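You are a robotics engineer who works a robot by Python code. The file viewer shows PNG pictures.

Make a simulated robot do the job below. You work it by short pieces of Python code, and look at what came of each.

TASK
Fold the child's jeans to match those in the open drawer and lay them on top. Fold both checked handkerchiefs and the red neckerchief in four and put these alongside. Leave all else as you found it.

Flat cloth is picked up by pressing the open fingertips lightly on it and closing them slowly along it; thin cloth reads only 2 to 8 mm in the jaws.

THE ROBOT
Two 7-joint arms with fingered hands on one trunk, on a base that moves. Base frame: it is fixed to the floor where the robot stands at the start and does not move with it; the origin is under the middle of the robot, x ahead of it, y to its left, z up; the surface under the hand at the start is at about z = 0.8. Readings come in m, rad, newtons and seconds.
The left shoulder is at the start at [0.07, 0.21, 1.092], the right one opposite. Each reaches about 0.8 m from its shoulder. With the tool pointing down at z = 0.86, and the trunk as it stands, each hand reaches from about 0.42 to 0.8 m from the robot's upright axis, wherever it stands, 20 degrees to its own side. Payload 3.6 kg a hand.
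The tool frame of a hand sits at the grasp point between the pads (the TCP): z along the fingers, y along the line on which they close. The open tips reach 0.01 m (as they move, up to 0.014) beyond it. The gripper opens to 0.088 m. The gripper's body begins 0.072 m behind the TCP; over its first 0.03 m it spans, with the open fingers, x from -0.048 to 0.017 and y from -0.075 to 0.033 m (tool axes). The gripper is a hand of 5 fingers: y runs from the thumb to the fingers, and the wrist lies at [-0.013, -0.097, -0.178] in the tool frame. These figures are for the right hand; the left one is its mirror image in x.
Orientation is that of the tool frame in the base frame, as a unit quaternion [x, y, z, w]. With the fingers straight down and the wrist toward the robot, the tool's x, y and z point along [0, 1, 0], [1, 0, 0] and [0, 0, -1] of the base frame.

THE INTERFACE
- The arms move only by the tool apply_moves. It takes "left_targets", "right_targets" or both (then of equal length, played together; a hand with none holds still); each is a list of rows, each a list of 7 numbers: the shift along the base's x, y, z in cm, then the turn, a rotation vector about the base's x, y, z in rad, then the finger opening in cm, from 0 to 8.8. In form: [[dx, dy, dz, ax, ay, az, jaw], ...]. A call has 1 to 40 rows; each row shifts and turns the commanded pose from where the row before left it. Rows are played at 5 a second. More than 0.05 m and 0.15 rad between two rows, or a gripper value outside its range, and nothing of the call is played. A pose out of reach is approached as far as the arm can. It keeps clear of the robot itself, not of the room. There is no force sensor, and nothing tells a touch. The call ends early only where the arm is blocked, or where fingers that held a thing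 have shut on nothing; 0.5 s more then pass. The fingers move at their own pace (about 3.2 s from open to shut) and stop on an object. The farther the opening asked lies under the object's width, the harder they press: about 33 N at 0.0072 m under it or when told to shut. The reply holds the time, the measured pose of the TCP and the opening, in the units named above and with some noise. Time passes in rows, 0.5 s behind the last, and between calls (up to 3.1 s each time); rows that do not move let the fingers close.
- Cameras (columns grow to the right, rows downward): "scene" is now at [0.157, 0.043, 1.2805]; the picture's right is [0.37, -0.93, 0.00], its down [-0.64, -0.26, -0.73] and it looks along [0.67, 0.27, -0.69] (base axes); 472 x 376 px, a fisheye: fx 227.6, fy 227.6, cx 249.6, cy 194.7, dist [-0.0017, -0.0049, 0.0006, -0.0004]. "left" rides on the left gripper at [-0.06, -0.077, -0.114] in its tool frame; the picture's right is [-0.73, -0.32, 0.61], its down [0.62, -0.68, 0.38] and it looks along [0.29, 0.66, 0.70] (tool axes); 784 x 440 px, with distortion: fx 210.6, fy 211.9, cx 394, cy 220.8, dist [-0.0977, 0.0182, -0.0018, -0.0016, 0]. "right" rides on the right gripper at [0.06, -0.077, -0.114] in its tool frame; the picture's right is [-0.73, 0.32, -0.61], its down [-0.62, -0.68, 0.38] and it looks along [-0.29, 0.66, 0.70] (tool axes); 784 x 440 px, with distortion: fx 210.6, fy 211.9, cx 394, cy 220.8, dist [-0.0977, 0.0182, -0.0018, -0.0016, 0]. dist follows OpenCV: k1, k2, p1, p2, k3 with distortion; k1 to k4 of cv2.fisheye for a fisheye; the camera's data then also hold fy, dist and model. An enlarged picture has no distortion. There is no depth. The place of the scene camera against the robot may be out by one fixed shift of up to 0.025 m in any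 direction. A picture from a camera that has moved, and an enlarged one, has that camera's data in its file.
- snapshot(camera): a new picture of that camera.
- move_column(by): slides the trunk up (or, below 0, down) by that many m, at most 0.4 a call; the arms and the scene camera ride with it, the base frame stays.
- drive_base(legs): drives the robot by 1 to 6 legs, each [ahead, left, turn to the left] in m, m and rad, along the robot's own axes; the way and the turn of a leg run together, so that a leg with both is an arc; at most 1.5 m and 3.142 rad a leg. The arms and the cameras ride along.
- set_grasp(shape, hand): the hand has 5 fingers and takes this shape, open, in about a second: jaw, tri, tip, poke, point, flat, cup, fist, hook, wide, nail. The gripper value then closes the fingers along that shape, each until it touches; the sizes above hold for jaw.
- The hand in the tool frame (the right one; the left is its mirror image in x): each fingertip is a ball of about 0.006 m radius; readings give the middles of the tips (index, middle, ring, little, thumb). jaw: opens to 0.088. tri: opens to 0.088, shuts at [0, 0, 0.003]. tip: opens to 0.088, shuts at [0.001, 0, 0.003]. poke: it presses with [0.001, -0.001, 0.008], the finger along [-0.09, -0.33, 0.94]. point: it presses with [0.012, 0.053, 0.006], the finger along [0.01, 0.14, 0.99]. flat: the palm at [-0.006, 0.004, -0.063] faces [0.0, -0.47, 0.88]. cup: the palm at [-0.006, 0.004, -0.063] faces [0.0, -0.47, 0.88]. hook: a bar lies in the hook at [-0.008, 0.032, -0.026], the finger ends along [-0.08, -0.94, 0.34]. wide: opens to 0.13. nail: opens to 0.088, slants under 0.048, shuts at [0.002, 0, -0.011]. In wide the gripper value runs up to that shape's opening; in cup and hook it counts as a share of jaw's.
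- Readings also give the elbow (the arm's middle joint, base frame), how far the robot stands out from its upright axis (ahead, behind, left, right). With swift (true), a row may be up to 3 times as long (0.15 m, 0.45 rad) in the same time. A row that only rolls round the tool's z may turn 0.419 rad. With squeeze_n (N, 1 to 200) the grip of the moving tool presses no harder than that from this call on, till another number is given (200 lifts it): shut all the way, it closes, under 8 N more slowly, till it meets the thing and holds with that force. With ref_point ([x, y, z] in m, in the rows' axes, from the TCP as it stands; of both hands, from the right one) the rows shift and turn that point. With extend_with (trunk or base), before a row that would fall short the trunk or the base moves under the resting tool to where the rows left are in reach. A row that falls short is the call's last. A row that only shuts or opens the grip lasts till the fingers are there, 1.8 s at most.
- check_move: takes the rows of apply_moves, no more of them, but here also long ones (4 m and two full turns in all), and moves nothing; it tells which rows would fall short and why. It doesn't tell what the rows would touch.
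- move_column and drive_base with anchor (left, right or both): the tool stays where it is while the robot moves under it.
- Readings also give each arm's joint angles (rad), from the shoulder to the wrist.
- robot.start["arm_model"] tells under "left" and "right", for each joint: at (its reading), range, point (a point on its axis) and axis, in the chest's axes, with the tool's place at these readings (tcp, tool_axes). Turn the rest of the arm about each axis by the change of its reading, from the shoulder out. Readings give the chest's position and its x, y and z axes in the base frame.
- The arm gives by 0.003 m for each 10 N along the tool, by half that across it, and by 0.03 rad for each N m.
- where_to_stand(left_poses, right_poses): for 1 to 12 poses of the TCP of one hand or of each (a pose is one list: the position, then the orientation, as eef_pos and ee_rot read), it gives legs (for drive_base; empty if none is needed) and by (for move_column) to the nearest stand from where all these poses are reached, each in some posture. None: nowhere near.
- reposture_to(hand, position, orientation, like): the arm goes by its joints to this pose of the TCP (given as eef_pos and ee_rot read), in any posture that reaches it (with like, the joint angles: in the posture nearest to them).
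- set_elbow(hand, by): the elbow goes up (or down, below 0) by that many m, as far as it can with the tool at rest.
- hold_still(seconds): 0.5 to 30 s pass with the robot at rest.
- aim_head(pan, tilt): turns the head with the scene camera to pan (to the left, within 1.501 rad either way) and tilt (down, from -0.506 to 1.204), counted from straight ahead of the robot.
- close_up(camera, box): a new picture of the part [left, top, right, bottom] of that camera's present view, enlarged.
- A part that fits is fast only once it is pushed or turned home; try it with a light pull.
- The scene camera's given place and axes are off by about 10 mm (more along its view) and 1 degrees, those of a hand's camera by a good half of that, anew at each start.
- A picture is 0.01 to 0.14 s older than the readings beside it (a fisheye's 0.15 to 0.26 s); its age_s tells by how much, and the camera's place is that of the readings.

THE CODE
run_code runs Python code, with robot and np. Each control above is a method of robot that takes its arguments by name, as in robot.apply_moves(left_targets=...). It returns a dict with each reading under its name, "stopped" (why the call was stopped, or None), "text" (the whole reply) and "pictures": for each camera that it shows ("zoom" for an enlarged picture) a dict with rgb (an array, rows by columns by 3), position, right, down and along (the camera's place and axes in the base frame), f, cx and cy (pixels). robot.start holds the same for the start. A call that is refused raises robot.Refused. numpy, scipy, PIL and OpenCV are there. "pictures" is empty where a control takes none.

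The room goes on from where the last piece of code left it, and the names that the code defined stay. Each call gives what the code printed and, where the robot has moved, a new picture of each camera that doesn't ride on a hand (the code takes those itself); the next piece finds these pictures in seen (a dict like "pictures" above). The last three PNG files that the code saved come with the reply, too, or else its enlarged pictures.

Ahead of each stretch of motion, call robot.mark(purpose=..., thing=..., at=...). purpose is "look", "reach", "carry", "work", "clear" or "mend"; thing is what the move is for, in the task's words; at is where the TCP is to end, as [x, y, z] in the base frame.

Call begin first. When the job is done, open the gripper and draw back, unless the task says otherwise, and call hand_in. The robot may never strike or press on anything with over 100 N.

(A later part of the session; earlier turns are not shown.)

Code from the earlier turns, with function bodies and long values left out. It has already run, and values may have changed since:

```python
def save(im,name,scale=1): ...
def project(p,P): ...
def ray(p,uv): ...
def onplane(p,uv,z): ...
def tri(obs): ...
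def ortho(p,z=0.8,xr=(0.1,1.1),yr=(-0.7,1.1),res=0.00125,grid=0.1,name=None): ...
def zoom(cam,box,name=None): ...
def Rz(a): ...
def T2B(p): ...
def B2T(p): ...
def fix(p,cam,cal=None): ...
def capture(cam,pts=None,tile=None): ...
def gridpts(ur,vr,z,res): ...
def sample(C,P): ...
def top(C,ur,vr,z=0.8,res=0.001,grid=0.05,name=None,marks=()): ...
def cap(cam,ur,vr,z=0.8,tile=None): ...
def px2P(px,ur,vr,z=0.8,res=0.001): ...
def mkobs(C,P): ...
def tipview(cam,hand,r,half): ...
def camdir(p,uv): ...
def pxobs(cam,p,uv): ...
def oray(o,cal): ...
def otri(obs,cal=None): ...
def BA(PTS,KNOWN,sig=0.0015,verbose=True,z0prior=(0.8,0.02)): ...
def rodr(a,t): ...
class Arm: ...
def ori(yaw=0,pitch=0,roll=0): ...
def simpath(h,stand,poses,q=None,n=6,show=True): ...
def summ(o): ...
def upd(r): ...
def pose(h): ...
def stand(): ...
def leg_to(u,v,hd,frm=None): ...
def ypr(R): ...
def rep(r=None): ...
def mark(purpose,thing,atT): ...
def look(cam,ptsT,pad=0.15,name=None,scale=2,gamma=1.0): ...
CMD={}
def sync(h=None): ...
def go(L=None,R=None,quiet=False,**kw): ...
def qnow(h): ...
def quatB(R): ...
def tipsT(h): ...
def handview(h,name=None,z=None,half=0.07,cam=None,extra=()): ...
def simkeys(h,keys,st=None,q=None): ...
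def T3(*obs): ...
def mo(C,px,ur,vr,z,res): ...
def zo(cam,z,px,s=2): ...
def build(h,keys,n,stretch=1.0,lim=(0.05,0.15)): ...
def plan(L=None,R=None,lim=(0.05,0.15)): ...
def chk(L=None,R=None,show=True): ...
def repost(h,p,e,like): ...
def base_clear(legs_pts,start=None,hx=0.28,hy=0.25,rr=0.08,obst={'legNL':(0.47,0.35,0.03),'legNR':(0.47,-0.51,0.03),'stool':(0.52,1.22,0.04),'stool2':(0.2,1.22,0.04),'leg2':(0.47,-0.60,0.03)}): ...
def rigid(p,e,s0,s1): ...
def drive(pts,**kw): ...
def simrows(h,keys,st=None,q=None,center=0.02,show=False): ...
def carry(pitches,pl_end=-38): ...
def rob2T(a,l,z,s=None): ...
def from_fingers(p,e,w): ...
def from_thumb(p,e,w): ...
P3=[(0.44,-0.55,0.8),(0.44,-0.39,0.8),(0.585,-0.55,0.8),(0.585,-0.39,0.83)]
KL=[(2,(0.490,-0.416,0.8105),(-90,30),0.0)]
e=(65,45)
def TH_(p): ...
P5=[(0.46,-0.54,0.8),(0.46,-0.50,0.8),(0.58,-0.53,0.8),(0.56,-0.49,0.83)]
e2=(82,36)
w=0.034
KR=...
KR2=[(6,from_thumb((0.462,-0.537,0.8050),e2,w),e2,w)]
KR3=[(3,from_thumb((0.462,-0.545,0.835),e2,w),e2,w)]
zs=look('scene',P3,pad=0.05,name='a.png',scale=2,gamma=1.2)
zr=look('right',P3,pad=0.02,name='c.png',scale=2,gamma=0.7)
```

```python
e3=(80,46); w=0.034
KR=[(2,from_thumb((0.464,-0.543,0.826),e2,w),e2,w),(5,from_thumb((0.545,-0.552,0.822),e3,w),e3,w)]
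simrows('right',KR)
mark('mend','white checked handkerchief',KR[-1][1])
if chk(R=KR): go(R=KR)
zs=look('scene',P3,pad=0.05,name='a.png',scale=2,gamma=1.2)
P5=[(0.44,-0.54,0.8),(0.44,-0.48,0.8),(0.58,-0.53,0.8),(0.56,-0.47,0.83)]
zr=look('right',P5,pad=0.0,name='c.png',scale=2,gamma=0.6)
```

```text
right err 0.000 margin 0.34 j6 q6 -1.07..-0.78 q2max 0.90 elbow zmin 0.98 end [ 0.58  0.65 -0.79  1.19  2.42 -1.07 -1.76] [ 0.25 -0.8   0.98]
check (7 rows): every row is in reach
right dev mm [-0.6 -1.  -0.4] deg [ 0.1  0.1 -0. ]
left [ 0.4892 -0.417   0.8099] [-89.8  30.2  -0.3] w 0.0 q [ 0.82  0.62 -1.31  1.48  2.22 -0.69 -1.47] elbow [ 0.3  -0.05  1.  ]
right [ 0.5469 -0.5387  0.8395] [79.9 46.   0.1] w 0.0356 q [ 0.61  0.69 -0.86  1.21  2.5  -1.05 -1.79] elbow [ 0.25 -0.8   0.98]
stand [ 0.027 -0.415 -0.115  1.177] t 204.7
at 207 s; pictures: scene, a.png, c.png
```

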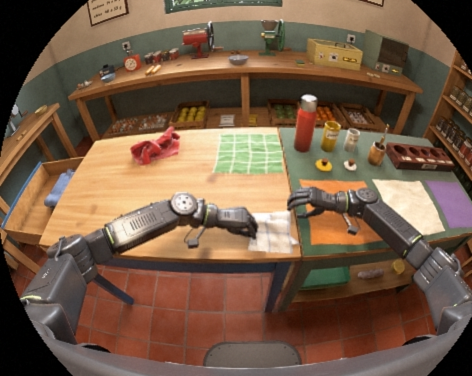

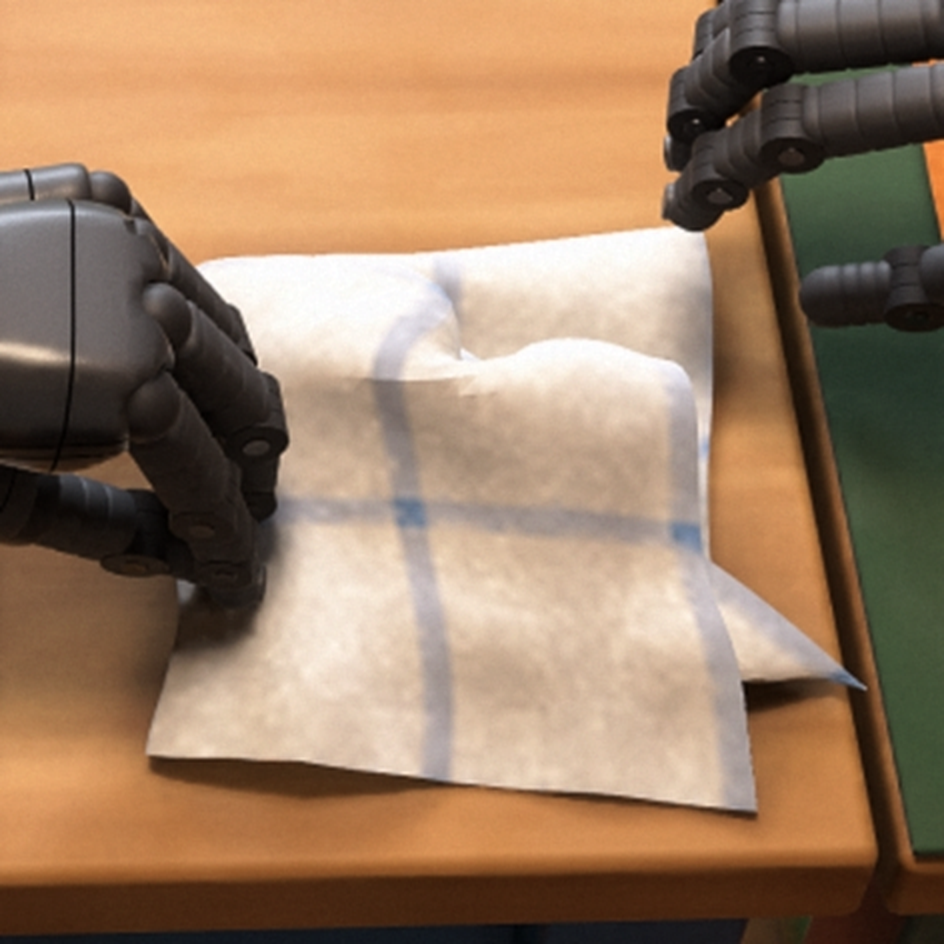

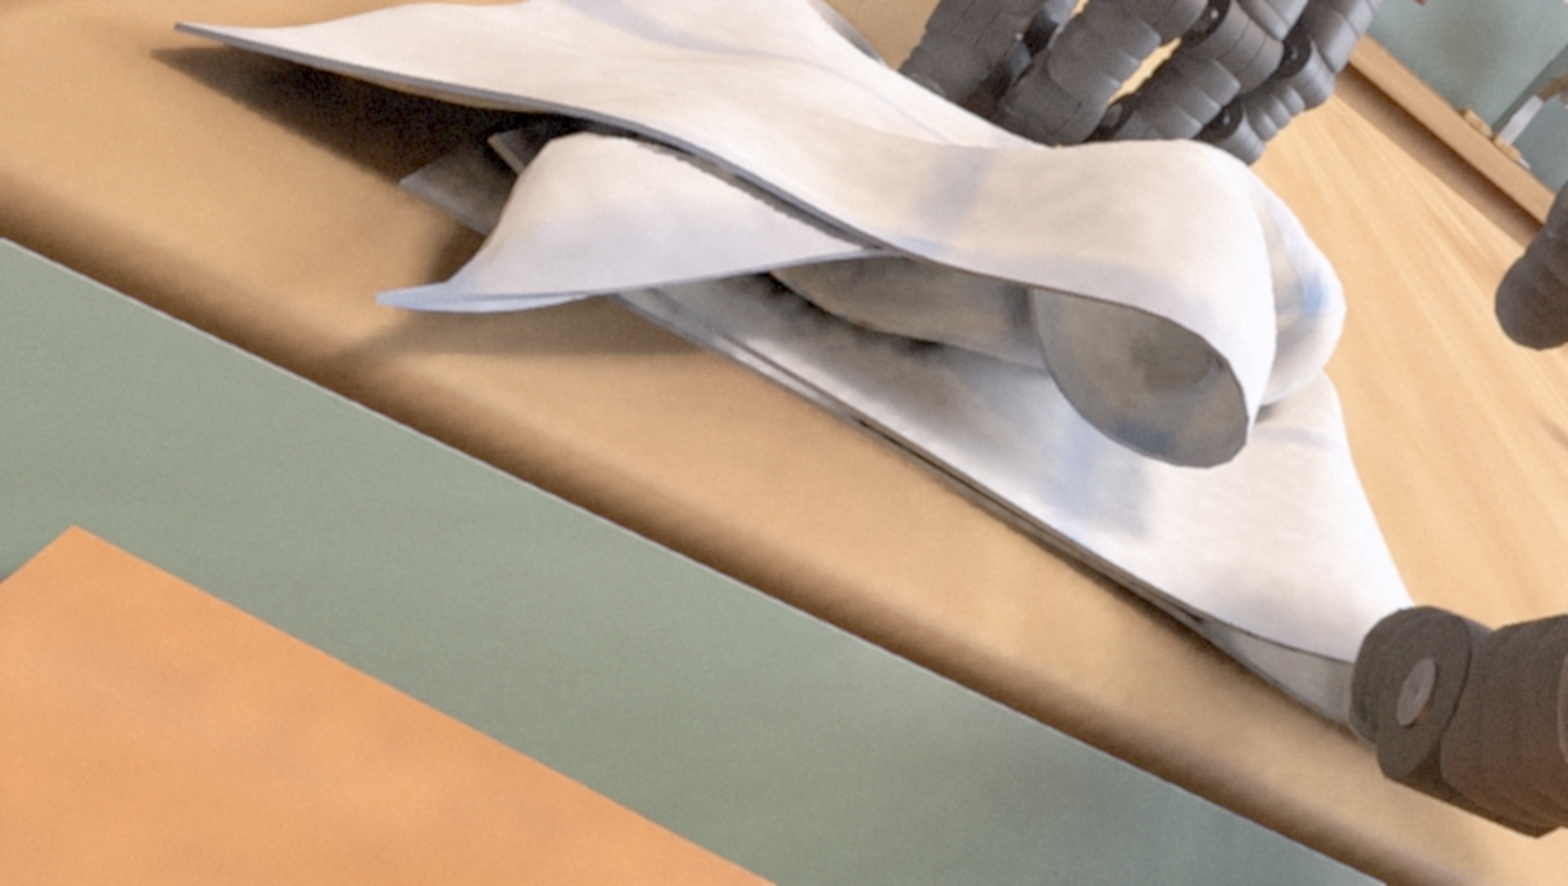

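```python
print('hem stripe',T3(zo('scene',zs,(702,536)),zo('right',zr,(930,259))))
print('3rd corner',T3(zo('scene',zs,(865,688)),zo('right',zr,(377,298))))
print('4th corner',T3(zo('scene',zs,(756,812)),zo('right',zr,(177,28))))
print('tube top',T3(zo('scene',zs,(692,385)),zo('right',zr,(1200,340))))
q=fix(zr,'right'); print(B2T(np.array(q['position'])).round(3))
for px in [(1250,420),(1200,466),(1130,448),(1070,402),(1038,340),(900,335)]:
    print(px,[B2T(onplane(q,np.array(px)/2-0.5,z)).round(3).tolist() for z in (0.805,0.81,0.815,0.82)])
X=np.array([[0.515,-0.515,0.804],[0.575,-0.528,0.808]]); print((project(q,T2B(X))+0.5)*2)
```

```text
hem stripe (array([ 0.488, -0.518,  0.818]), array([0.3, 0.3]))
3rd corner (array([ 0.459, -0.549,  0.805]), array([0.4, 0.4]))
4th corner (array([ 0.434, -0.523,  0.803]), array([0.1, 0.1]))
tube top (array([ 0.516, -0.519,  0.827]), array([1.6, 1.6]))
[ 0.471 -0.657  0.865]
(1250, 420) [[0.547, -0.464, 0.805], [0.54, -0.48, 0.81], [0.534, -0.496, 0.815], [0.528, -0.512, 0.82]]
(1200, 466) [[0.534, -0.493, 0.805], [0.529, -0.506, 0.81], [0.524, -0.52, 0.815], [0.519, -0.534, 0.82]]
(1130, 448) [[0.523, -0.5, 0.805], [0.519, -0.513, 0.81], [0.514, -0.526, 0.815], [0.51, -0.539, 0.82]]
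(1070, 402) [[0.514, -0.497, 0.805], [0.51, -0.511, 0.81], [0.507, -0.524, 0.815], [0.503, -0.537, 0.82]]
(1038, 340) [[0.509, -0.485, 0.805], [0.506, -0.499, 0.81], [0.503, -0.513, 0.815], [0.499, -0.528, 0.82]]
(900, 335) [[0.492, -0.507, 0.805], [0.49, -0.519, 0.81], [0.489, -0.532, 0.815], [0.487, -0.544, 0.82]]
[[1069.69097582  479.85680211]
 [1503.56705147  744.66920448]]
at 207 s; pictures: none, as the robot has not moved
```

```python
e3=(82,46); w=0.034
KR=[(3,from_thumb((0.517,-0.535,0.8195),e3,w),e3,w),(4,from_thumb((0.519,-0.497,0.8155),e3,w),e3,w),(2,from_thumb((0.520,-0.494,0.8090),e3,w),e3,w)]
KL=[(2,(0.490,-0.416,0.8090),(-90,30),0.0)]
KR2=[(4,from_thumb((0.535,-0.516,0.8090),e3,w),e3,w),(5,from_thumb((0.566,-0.519,0.8090),e3,w),e3,w)]
simrows('right',KR+KR2)
mark('mend','white checked handkerchief',KR2[-1][1])
if chk(L=KL,R=KR+KR2): go(L=KL,R=KR)
print(tipsT('right').round(4))
zs=look('scene',P3,pad=0.05,name='a.png',scale=2,gamma=1.2)
zr=look('right',P5,pad=0.0,name='c.png',scale=2,gamma=0.6)
```

```text
right err 0.000 margin 0.27 j6 q6 -1.14..-0.95 q2max 0.70 elbow zmin 0.96 end [ 0.65  0.5  -0.76  1.01  2.33 -1.14 -1.77] [ 0.28 -0.75  0.97]
check (18 rows): every row is in reach
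left dev mm [-0.9 -1.1  0.5] deg [-0.3  0.1 -0.1]
right dev mm [-0.7 -0.6  0.4] deg [-0.1  0.  -0.1]
left [ 0.4891 -0.4171  0.8095] [-90.   30.3  -0.1] w 0.0 q [ 0.82  0.61 -1.3   1.47  2.23 -0.69 -1.48] elbow [ 0.3  -0.05  1.  ]
right [ 0.5213 -0.4802  0.8273] [81.9 45.9  0. ] w 0.0354 q [ 0.57  0.64 -0.91  1.32  2.44 -0.92 -1.77] elbow [ 0.25 -0.79  0.97]
stand [ 0.027 -0.415 -0.115  1.178] t 210.2
[[ 0.5185 -0.4623  0.8404]
 [ 0.533  -0.4635  0.8418]
 [ 0.5477 -0.4678  0.8448]
 [ 0.5588 -0.4755  0.8513]
 [ 0.5181 -0.4946  0.8096]]
at 213 s; pictures: scene, a.png, c.png
```

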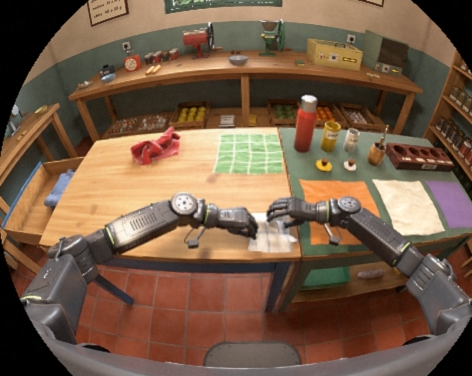

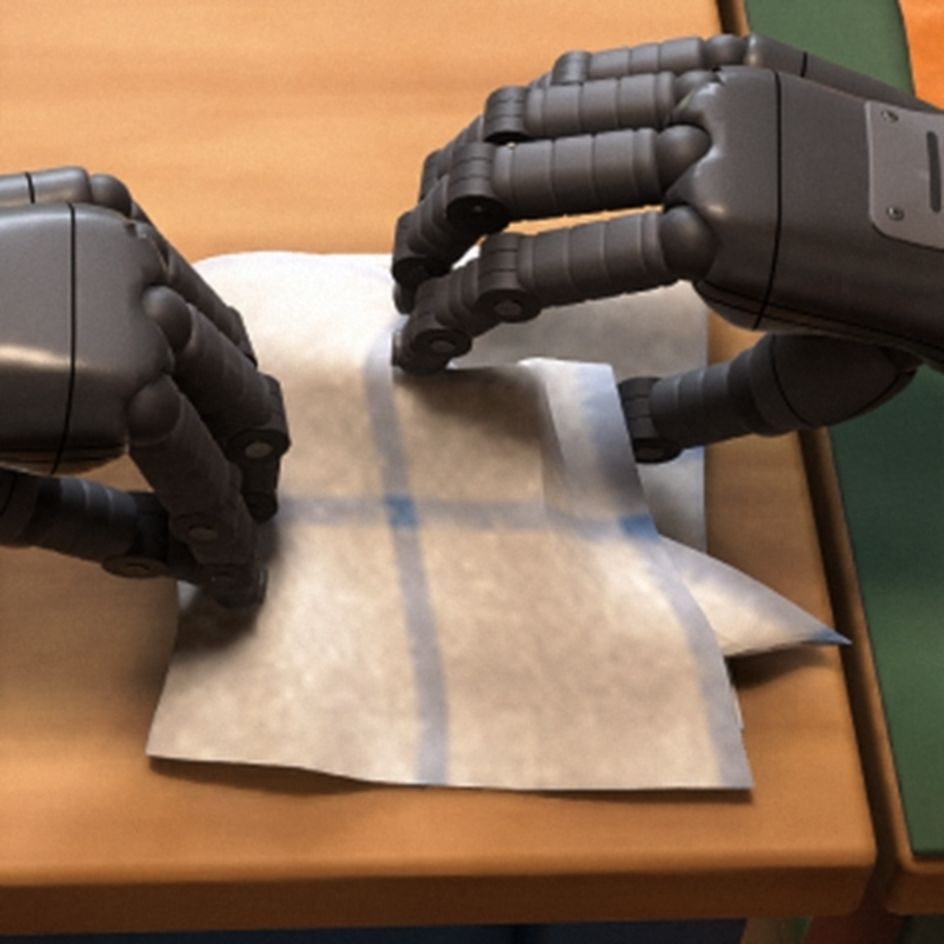

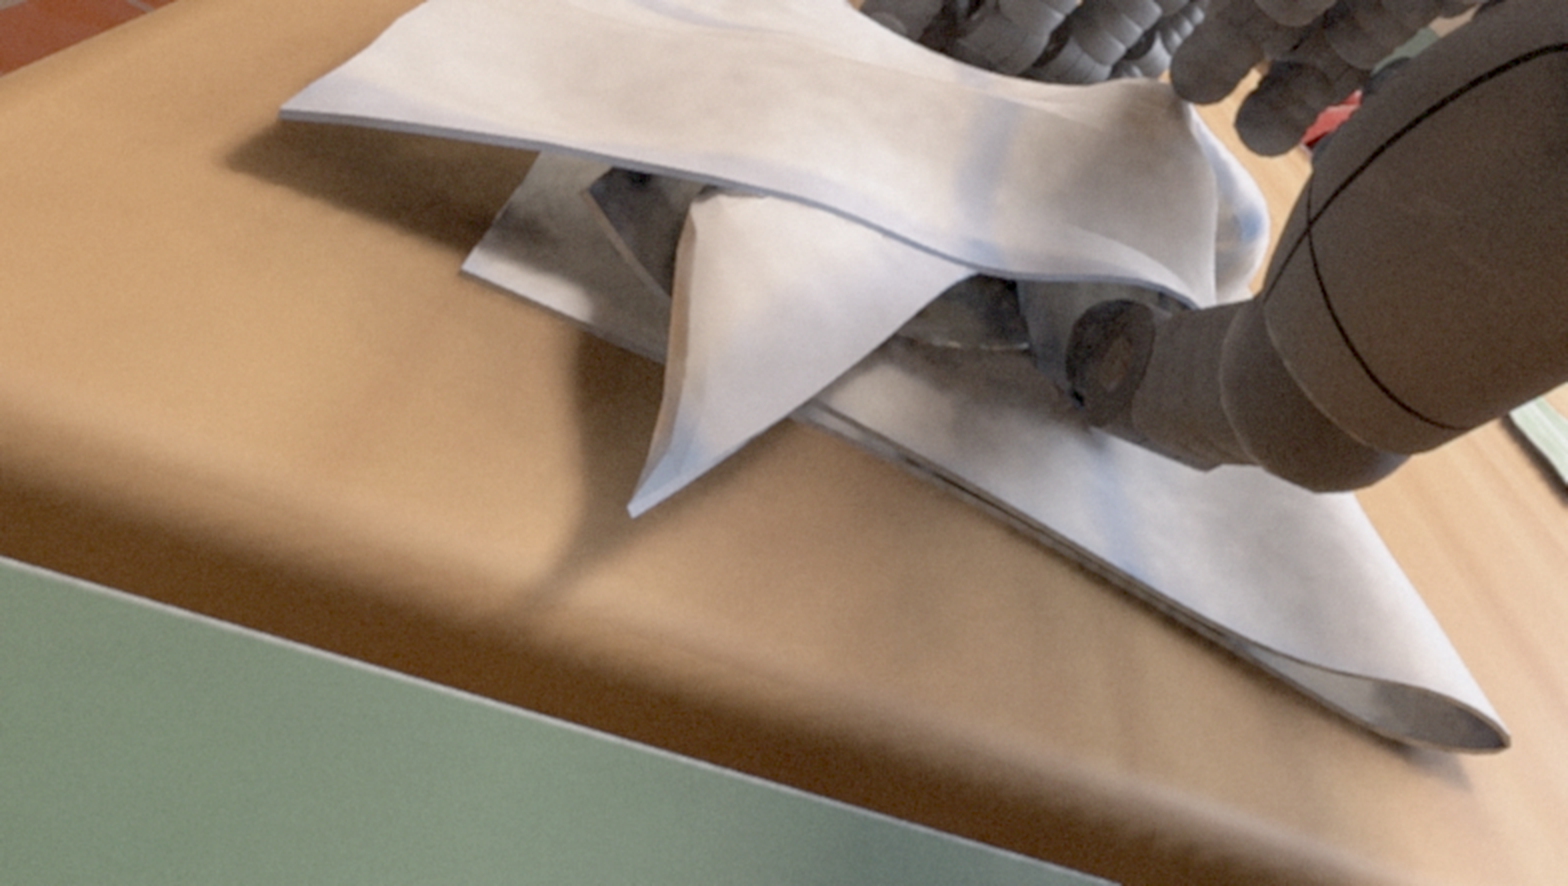

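```python
KR2=[(5,from_thumb((0.537,-0.516,0.8088),e3,w),e3,w),(5,from_thumb((0.564,-0.520,0.8088),e3,w),e3,w)]
mark('mend','white checked handkerchief',KR2[-1][1])
if chk(R=KR2): go(R=KR2)
print(tipsT('right').round(4))
zs=look('scene',P3,pad=0.05,name='a.png',scale=2,gamma=1.2)
zr=look('right',P5,pad=0.0,name='c.png',scale=2,gamma=0.6)
```

```text
check (10 rows): every row is in reach
right dev mm [-1.4 -0.4  0.8] deg [-0.1  0.1 -0. ]
left [ 0.4892 -0.417   0.8095] [-90.   30.3  -0.1] w 0.0 q [ 0.82  0.61 -1.3   1.47  2.23 -0.69 -1.48] elbow [ 0.3  -0.05  1.  ]
right [ 0.5646 -0.506   0.8275] [81.9 45.9  0.2] w 0.0346 q [ 0.67  0.55 -0.88  1.05  2.44 -1.1  -1.8 ] elbow [ 0.28 -0.77  0.98]
stand [ 0.027 -0.415 -0.115  1.178] t 215.8
[[ 0.5618 -0.488   0.8406]
 [ 0.5763 -0.4892  0.842 ]
 [ 0.591  -0.4935  0.8449]
 [ 0.6021 -0.5012  0.8515]
 [ 0.5623 -0.5213  0.809 ]]
at 218 s; pictures: scene, a.png, c.png
```

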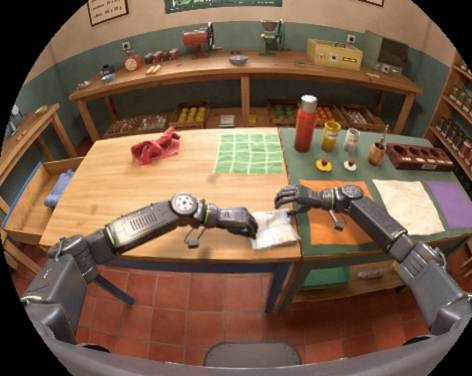

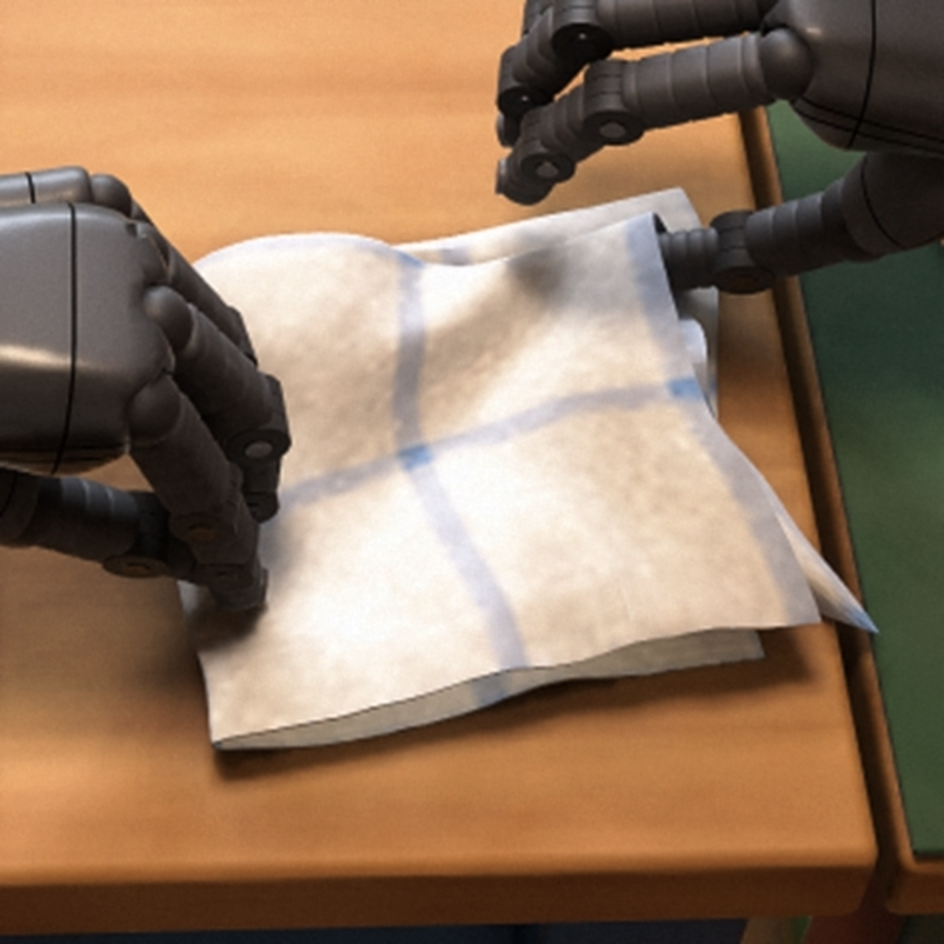

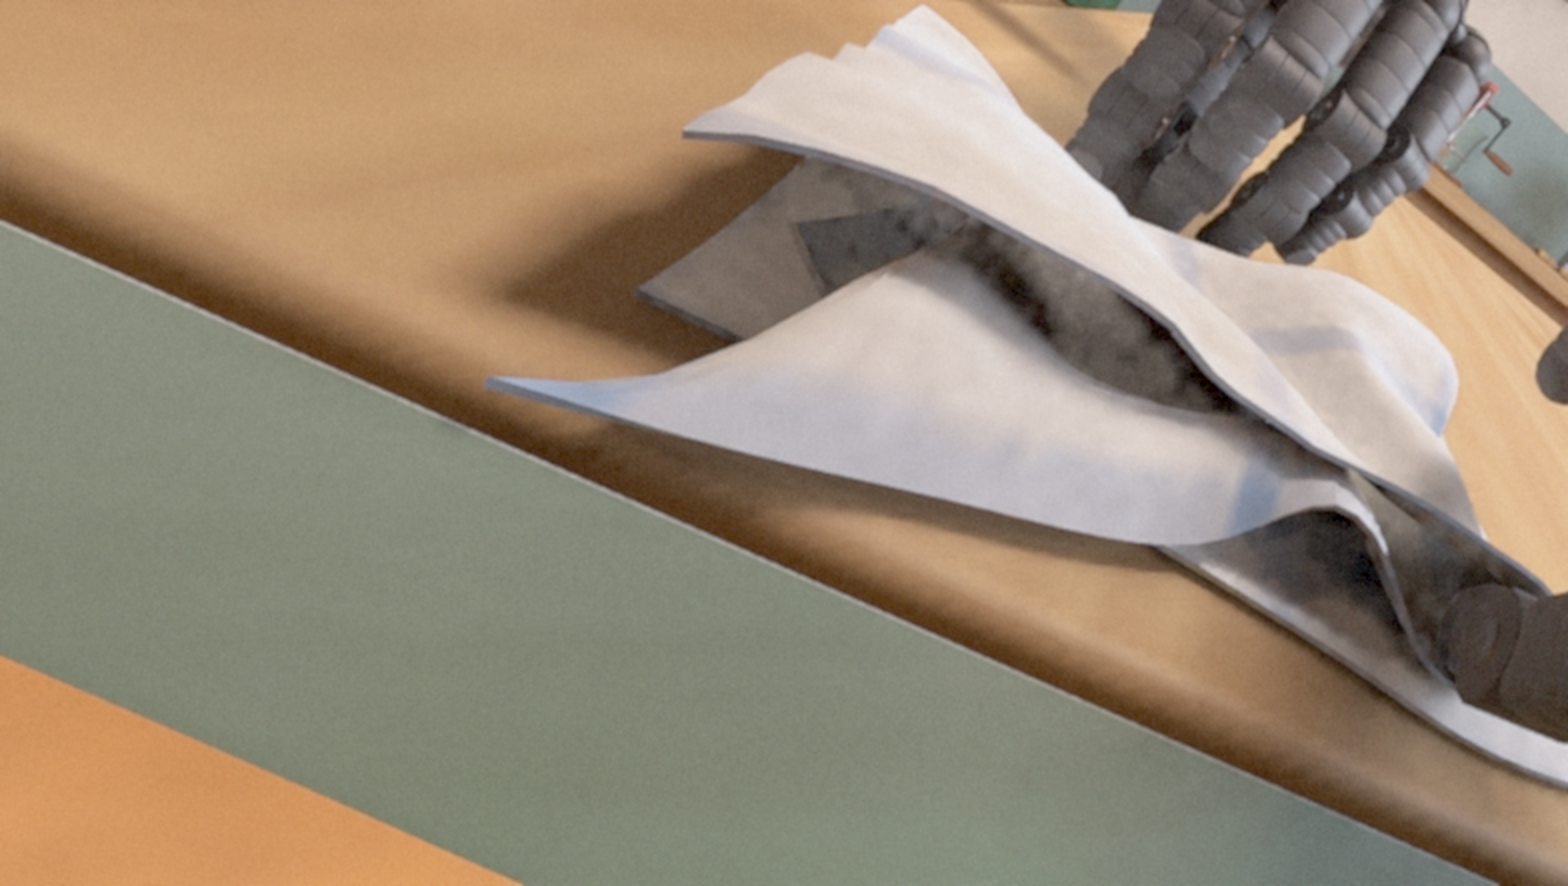

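```python
KR=[(2,from_thumb((0.564,-0.523,0.8125),e3,w),e3,w),(4,from_thumb((0.560,-0.562,0.818),e3,w),(82,43),w),(5,(0.56,-0.555,0.885),(75,28),w)]
KL=[(6,None,None,0.0),(2,(0.49,-0.413,0.835),(-90,30),0.0),(3,(0.505,-0.36,0.875),(-82,26),0.0)]
mark('clear','white checked handkerchief',(0.56,-0.555,0.885))
if chk(L=KL,R=KR): go(L=KL,R=KR)
zs=look('scene',P3,pad=0.1,name='a.png',scale=2,gamma=1.2)
zl=look('left',P3,pad=0.05,name='b.png',scale=2,gamma=0.9)
zr=look('right',P3,pad=0.0,name='c.png',scale=2,gamma=0.7)
```

```text
check (11 rows): every row is in reach
left dev mm [-0.1 -0.8 -1.7] deg [-0.3 -0.   0.1]
right dev mm [-0.2 -0.7 -0.3] deg [ 0.1  0.  -0.4]
left [ 0.5049 -0.3608  0.8733] [-81.9  26.3   0. ] w 0.0 q [ 0.98  0.84 -1.37  1.72  2.15 -0.58 -1.18] elbow [0.29 0.01 1.06]
right [ 0.5598 -0.5557  0.8847] [74.6 28.1  0.1] w 0.0343 q [ 0.83  0.88 -1.05  1.51  2.2  -0.81 -1.3 ] elbow [ 0.26 -0.84  1.04]
stand [ 0.027 -0.415 -0.115  1.177] t 221.8
at 222 s; pictures: scene, a.png, b.png, c.png
```

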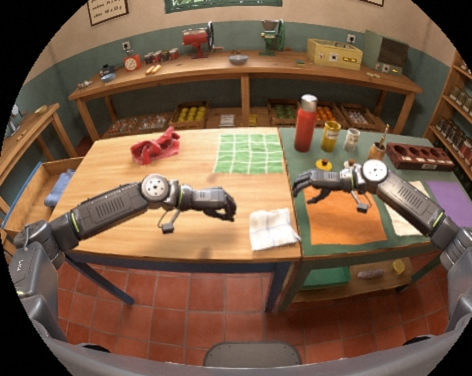

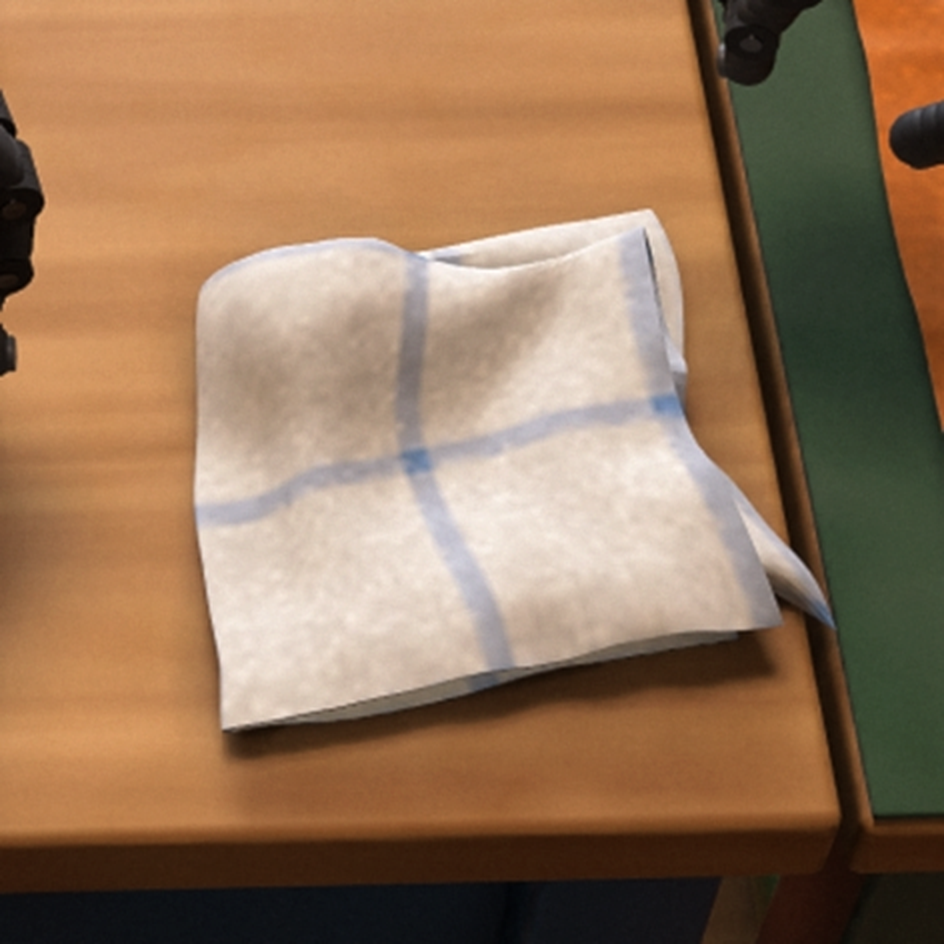

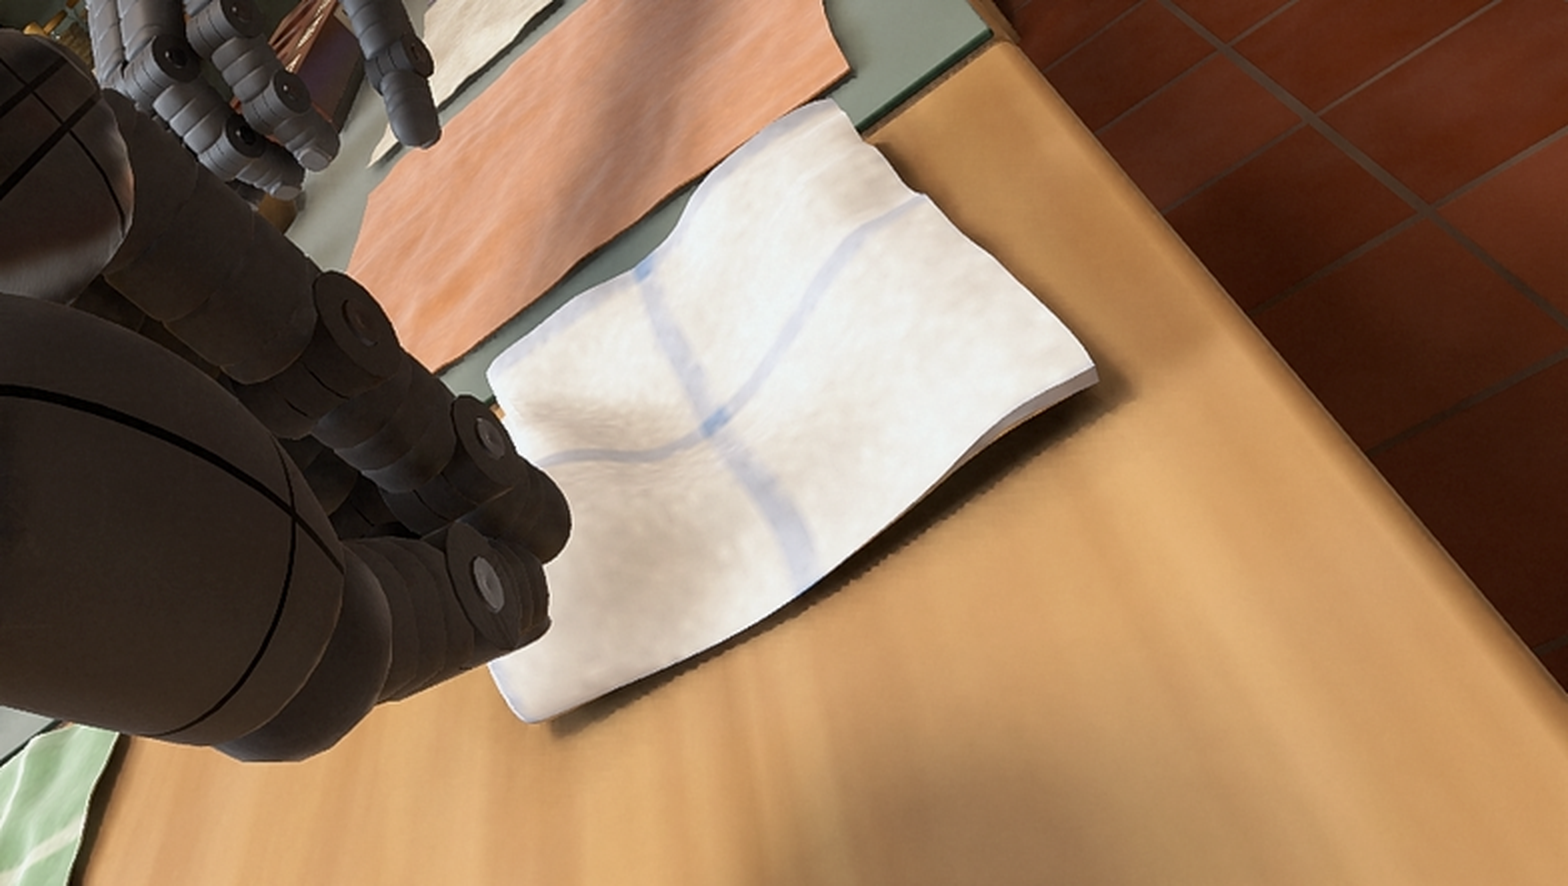

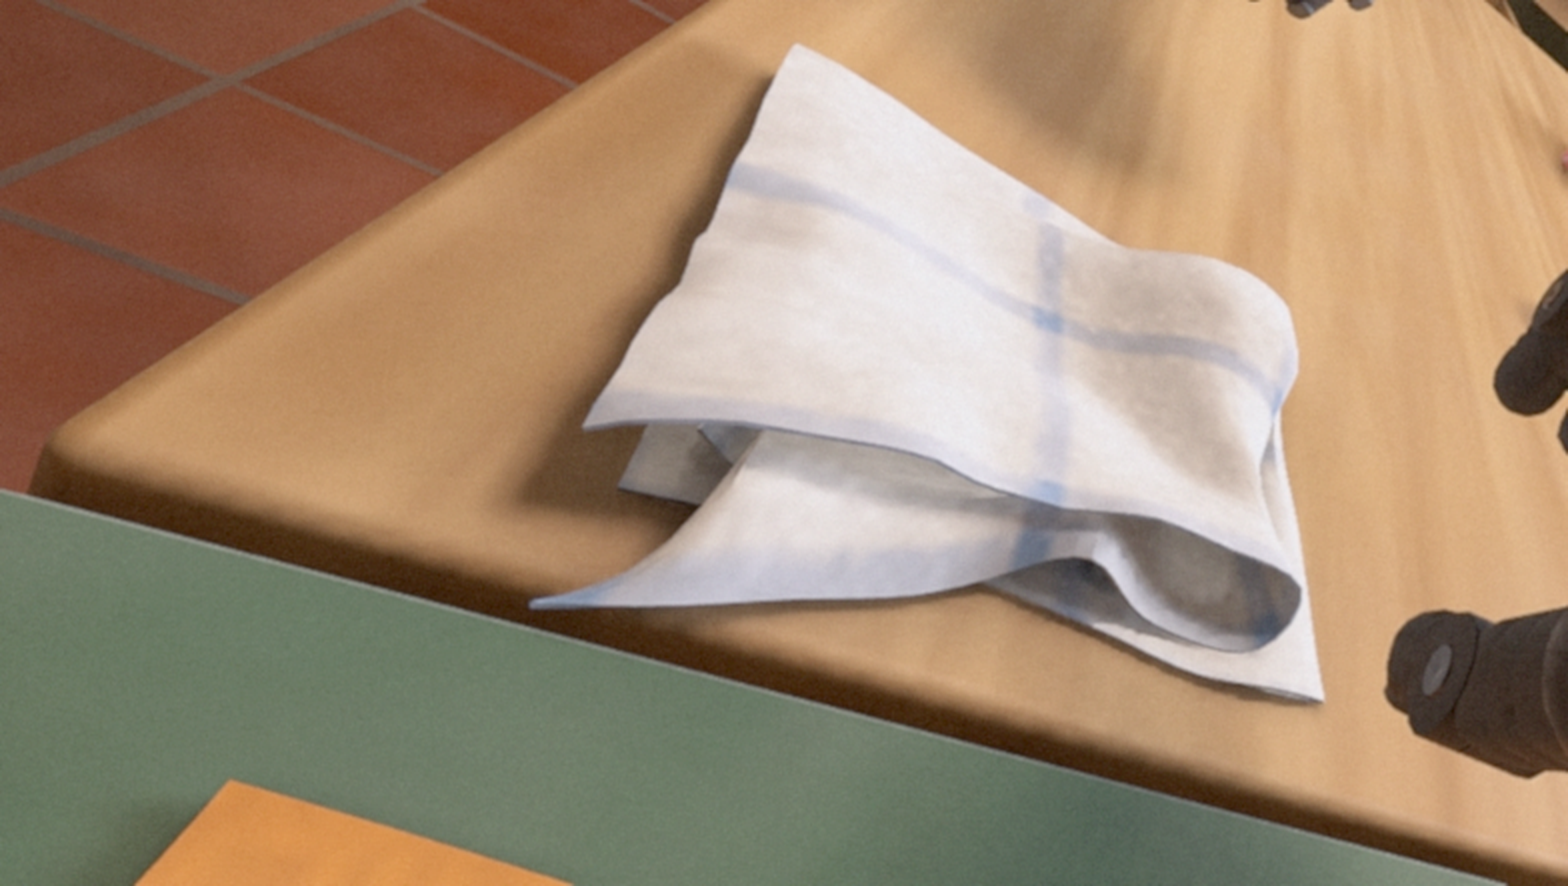

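```python
urg,vrg=(0.70,1.06),(-0.60,-0.22)
Cg=cap('scene',urg,vrg,z=0.802)
top(Cg,urg,vrg,z=0.802,res=0.0005,name='a.png')
```

```text
at 222 s; pictures: a.png
```

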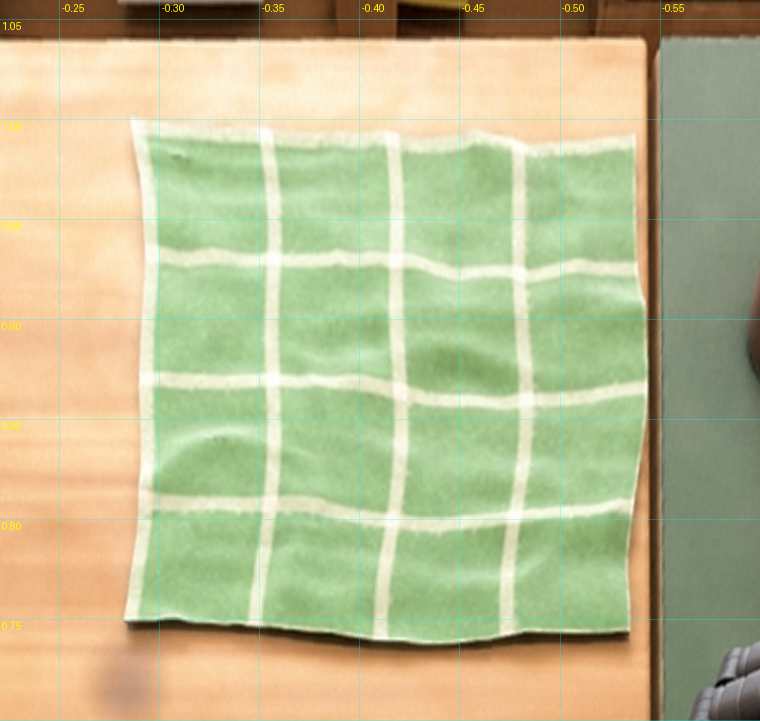

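```python
import copy
def simfrom(h,keys,st,q=None,cmd=None,**kw):
    """simulate keys after the base has gone to st (hands ride along) or from cmd"""
    s0=stand(); old=CMD[h]
    if cmd is None:
        d=Rz(np.radians(st[2]-s0[2])); c0=np.array([s0[0],s0[1],s0[3]]); c1=np.array([st[0],st[1],st[3]])
        cmd=[c1+d@(old[0]-c0),d@old[1],old[2]]
    CMD[h]=cmd
    try: return simrows(h,keys,st=st,q=q,**kw)
    finally: CMD[h]=old
def greenplan(un=0.50,vc=-0.228):
    out={}
    for h,s in(('left',1),('right',-1)):
        y=-s*25; vs=-0.41+s*0.085; ve=vc+s*0.085; vp=vc+s*0.0935; uf=un+0.25
        out[h]=dict(drag=[(8,(0.77,vs,0.85),(y,26),0.0),(3,(0.778,vs,0.809),(y,26),0.0),(8,(0.66,vs+0.155,0.809),(y,26),0.0),(7,(un+0.033,ve,0.809),(y,26),0.0)],
          pinch=[(3,(un+0.05,ve,0.85),(y,24),0.01),(8,(uf-0.02,vp,0.85),(0,3),0.035),(3,(uf-0.016,vp,0.807),(0,0),0.035),(9,(uf-0.032,vp,0.807),(0,0),0.0)],
          fold=[(3,(uf-0.045,vp,0.85),(0,6),0.0),(4,(un+0.125,vp,0.895),(0,16),0.0),(4,(un+0.04,vp,0.855),(0,27),0.0),(3,(un+0.022,vp,0.821),(0,32),0.0),(5,(un-0.02,vp,0.822),(0,30),0.022),(3,(un-0.02,vp,0.87),(0,28),0.03)])
    return out
for st,un in [((0.06,-0.25,0,1.178),0.50),((0.06,-0.27,0,1.15),0.50),((0.08,-0.27,0,1.178),0.52)]:
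    print(st,un,base_clear([st[:3]])[1])
    G=greenplan(un)
    for h in G:
        simfrom(h,G[h]['drag'],st); simfrom(h,G[h]['drag']+G[h]['pinch']+G[h]['fold'],st)
```

```text
(0.06, -0.25, 0, 1.178) 0.5 {'legNL': 0.369, 'legNR': 0.114, 'stool': 1.206, 'stool2': 1.18, 'leg2': 0.131}
left err 0.221 margin 0.00 j3 q6 -0.85..0.37 q2max 0.80 elbow zmin 0.97 end [ 0.76  0.09 -0.83  0.03  2.82 -0.85 -2.21] [ 0.35 -0.03  0.97]
left err 0.294 margin 0.00 j2 q6 -1.26..0.37 q2max 0.80 elbow zmin 0.92 end [ 0.55 -0.4  -2.57  0.03 -0.04 -1.23  2.46] [ 0.25 -0.18  0.93]
right err 0.000 margin 0.07 j5 q6 -0.77..1.02 q2max 0.86 elbow zmin 1.02 end [ 1.38  0.62 -2.28  2.01  2.77  1.02 -1.1 ] [ 0.38 -0.62  1.11]
right err 0.109 margin 0.00 j3 q6 -1.41..1.04 q2max 0.86 elbow zmin 1.02 end [ 1.88  0.15 -2.57  2.26  0.32 -1.41  2.6 ] [ 0.43 -0.49  1.25]
(0.06, -0.27, 0, 1.15) 0.5 {'legNL': 0.387, 'legNR': 0.11, 'stool': 1.225, 'stool2': 1.2, 'leg2': 0.13}
left err 0.021 margin 0.00 j3 q6 -0.54..0.90 q2max 0.82 elbow zmin 1.03 end [ 1.55  0.82 -2.42  2.12  2.68  0.9  -1.03] [0.35 0.15 1.13]
left err 0.100 margin 0.00 j3 q6 -1.41..0.91 q2max 0.90 elbow zmin 0.94 end [ 0.32  0.84 -1.04  2.45 -0.38 -1.41  1.26] [0.21 0.15 0.94]
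right err 0.000 margin 0.44 j4 q6 -0.85..-0.13 q2max 0.86 elbow zmin 0.89 end [ 0.26  0.57 -0.86  2.07 -0.09 -0.85  0.75] [ 0.22 -0.63  0.89]
right err 0.060 margin 0.00 j3 q6 -1.41..-0.08 q2max 0.86 elbow zmin 0.89 end [ 2.1  -0.22 -2.57  2.31  0.63 -1.41  2.88] [ 0.39 -0.4   1.28]
(0.08, -0.27, 0, 1.178) 0.52 {'legNL': 0.378, 'legNR': 0.092, 'stool': 1.222, 'stool2': 1.2, 'leg2': 0.124}
left err 0.021 margin 0.00 j3 q6 -0.53..0.89 q2max 0.81 elbow zmin 1.06 end [ 1.43  0.81 -2.36  2.04  2.62  0.89 -1.02] [0.37 0.15 1.13]
left err 0.094 margin 0.00 j3 q6 -1.41..0.90 q2max 0.90 elbow zmin 0.99 end [ 0.5   0.89 -1.3   2.38 -0.42 -1.41  1.46] [0.26 0.16 0.99]
right err 0.000 margin 0.03 j5 q6 -0.76..1.05 q2max 0.87 elbow zmin 1.03 end [ 1.35  0.57 -2.24  2.    2.81  1.05 -1.12] [ 0.41 -0.63  1.1 ]
right err 0.111 margin 0.00 j3 q6 -1.41..1.08 q2max 0.87 elbow zmin 1.03 end [ 1.97 -0.1  -2.57  2.24  0.53 -1.41  2.75] [ 0.44 -0.44  1.27]
at 222 s; pictures: none, as the robot has not moved
```

```python
def greenplan(un=0.55,vc=-0.228,pd=8,yd=15):
    out={}
    for h,s in(('left',1),('right',-1)):
        y=-s*yd; vs=-0.41+s*0.09; ve=vc+s*0.09; vp=vc+s*0.0935; uf=un+0.25
        out[h]=dict(drag=[(6,(0.70,vs+s*0.02,0.89),(-s*45,8),0.0),(5,(0.77,vs,0.85),(y,pd),0.0),(3,(0.778,vs,0.809),(y,pd),0.0),(8,(0.66,vs+0.155,0.809),(y,pd),0.0),(7,(un+0.033,ve,0.809),(y,pd),0.0)],
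          pinch=[(3,(un+0.05,ve,0.85),(y,pd),0.01),(8,(uf-0.02,vp,0.85),(0,3),0.035),(3,(uf-0.016,vp,0.807),(0,0),0.035),(9,(uf-0.032,vp,0.807),(0,0),0.0)],
          fold=[(3,(uf-0.045,vp,0.85),(0,6),0.0),(4,(un+0.125,vp,0.895),(0,16),0.0),(4,(un+0.04,vp,0.855),(0,27),0.0),(3,(un+0.022,vp,0.821),(0,32),0.0),(5,(un-0.02,vp,0.822),(0,30),0.022),(3,(un-0.02,vp,0.87),(0,28),0.03)])
    return out
for st,un,pd in [((0.12,-0.27,0,1.178),0.56,8),((0.12,-0.27,0,1.13),0.56,8),((0.12,-0.27,0,1.13),0.58,14),((0.135,-0.27,0,1.15),0.60,8)]:
    print(st,un,pd,base_clear([st[:3]])[1])
    G=greenplan(un,pd=pd)
    for h in G:
        simfrom(h,G[h]['drag'],st); simfrom(h,G[h]['drag']+G[h]['pinch']+G[h]['fold'],st)
```

```text
(0.12, -0.27, 0, 1.178) 0.56 8 {'legNL': 0.364, 'legNR': 0.056, 'stool': 1.215, 'stool2': 1.2, 'leg2': 0.103}
left err 0.000 margin 0.45 j2 q6 -0.97..-0.33 q2max 0.89 elbow zmin 1.07 end [ 1.06  0.89 -1.7   2.05  0.21 -0.97  1.38] [0.37 0.16 1.07]
left err 0.000 margin 0.00 j6 q6 -1.41..-0.33 q2max 0.91 elbow zmin 0.99 end [ 0.5   0.89 -1.3   2.38 -0.42 -1.41  1.46] [0.3  0.16 0.99]
right err 0.000 margin 0.22 j6 q6 -1.19..-0.55 q2max 1.02 elbow zmin 1.00 end [ 0.81  0.62 -1.4   1.98  0.18 -1.19  1.21] [ 0.38 -0.64  1.  ]
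right err 0.063 margin 0.00 j3 q6 -1.41..-0.55 q2max 1.02 elbow zmin 1.00 end [ 1.97 -0.1  -2.57  2.24  0.53 -1.41  2.75] [ 0.48 -0.44  1.27]
(0.12, -0.27, 0, 1.13) 0.56 8 {'legNL': 0.364, 'legNR': 0.056, 'stool': 1.215, 'stool2': 1.2, 'leg2': 0.103}
left err 0.000 margin 0.36 j4 q6 -1.01..-0.38 q2max 0.92 elbow zmin 1.03 end [ 1.26  0.92 -1.79  2.16  0.34 -1.01  1.39] [0.38 0.17 1.06]
left err 0.000 margin 0.00 j6 q6 -1.41..-0.38 q2max 0.93 elbow zmin 0.90 end [ 0.18  0.75 -0.83  2.5  -0.34 -1.41  1.08] [0.25 0.13 0.9 ]
right err 0.000 margin 0.15 j6 q6 -1.27..-0.65 q2max 1.05 elbow zmin 0.99 end [ 0.99  0.65 -1.48  2.08  0.3  -1.27  1.27] [ 0.41 -0.64  0.99]
right err 0.055 margin 0.00 j3 q6 -1.41..-0.65 q2max 1.05 elbow zmin 0.99 end [ 2.17 -0.25 -2.57  2.36  0.65 -1.41  2.93] [ 0.44 -0.39  1.28]
(0.12, -0.27, 0, 1.13) 0.58 14 {'legNL': 0.364, 'legNR': 0.056, 'stool': 1.215, 'stool2': 1.2, 'leg2': 0.103}
left err 0.000 margin 0.40 j4 q6 -0.97..-0.38 q2max 0.92 elbow zmin 1.03 end [ 1.19  0.92 -1.74  2.12  0.19 -0.97  1.44] [0.38 0.17 1.05]
left err 0.000 margin 0.00 j6 q6 -1.41..-0.38 q2max 0.94 elbow zmin 0.92 end [ 0.33  0.79 -0.92  2.44 -0.28 -1.41  1.16] [0.28 0.14 0.92]
right err 0.000 margin 0.20 j6 q6 -1.21..-0.56 q2max 1.05 elbow zmin 0.96 end [ 0.85  0.64 -1.35  2.04  0.15 -1.21  1.2 ] [ 0.39 -0.64  0.96]
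right err 0.045 margin 0.00 j3 q6 -1.41..-0.56 q2max 1.05 elbow zmin 0.96 end [ 2.1  -0.1  -2.57  2.3   0.55 -1.41  2.79] [ 0.46 -0.44  1.26]
(0.135, -0.27, 0, 1.15) 0.6 8 {'legNL': 0.36, 'legNR': 0.042, 'stool': 1.213, 'stool2': 1.2, 'leg2': 0.094}
left err 0.000 margin 0.46 j6 q6 -0.95..-0.35 q2max 0.88 elbow zmin 1.04 end [ 1.18  0.88 -1.73  2.03  0.34 -0.95  1.34] [0.4  0.16 1.06]
left err 0.000 margin 0.00 j6 q6 -1.41..-0.35 q2max 0.90 elbow zmin 0.97 end [ 0.55  0.88 -1.21  2.38 -0.29 -1.41  1.38] [0.33 0.16 0.97]
right err 0.000 margin 0.22 j6 q6 -1.19..-0.63 q2max 1.08 elbow zmin 0.99 end [ 0.92  0.62 -1.41  1.95  0.29 -1.19  1.19] [ 0.42 -0.64  0.99]
right err 0.046 margin 0.00 j3 q6 -1.41..-0.63 q2max 1.08 elbow zmin 0.99 end [ 2.01 -0.03 -2.57  2.24  0.48 -1.41  2.71] [ 0.49 -0.46  1.26]
at 222 s; pictures: none, as the robot has not moved
```

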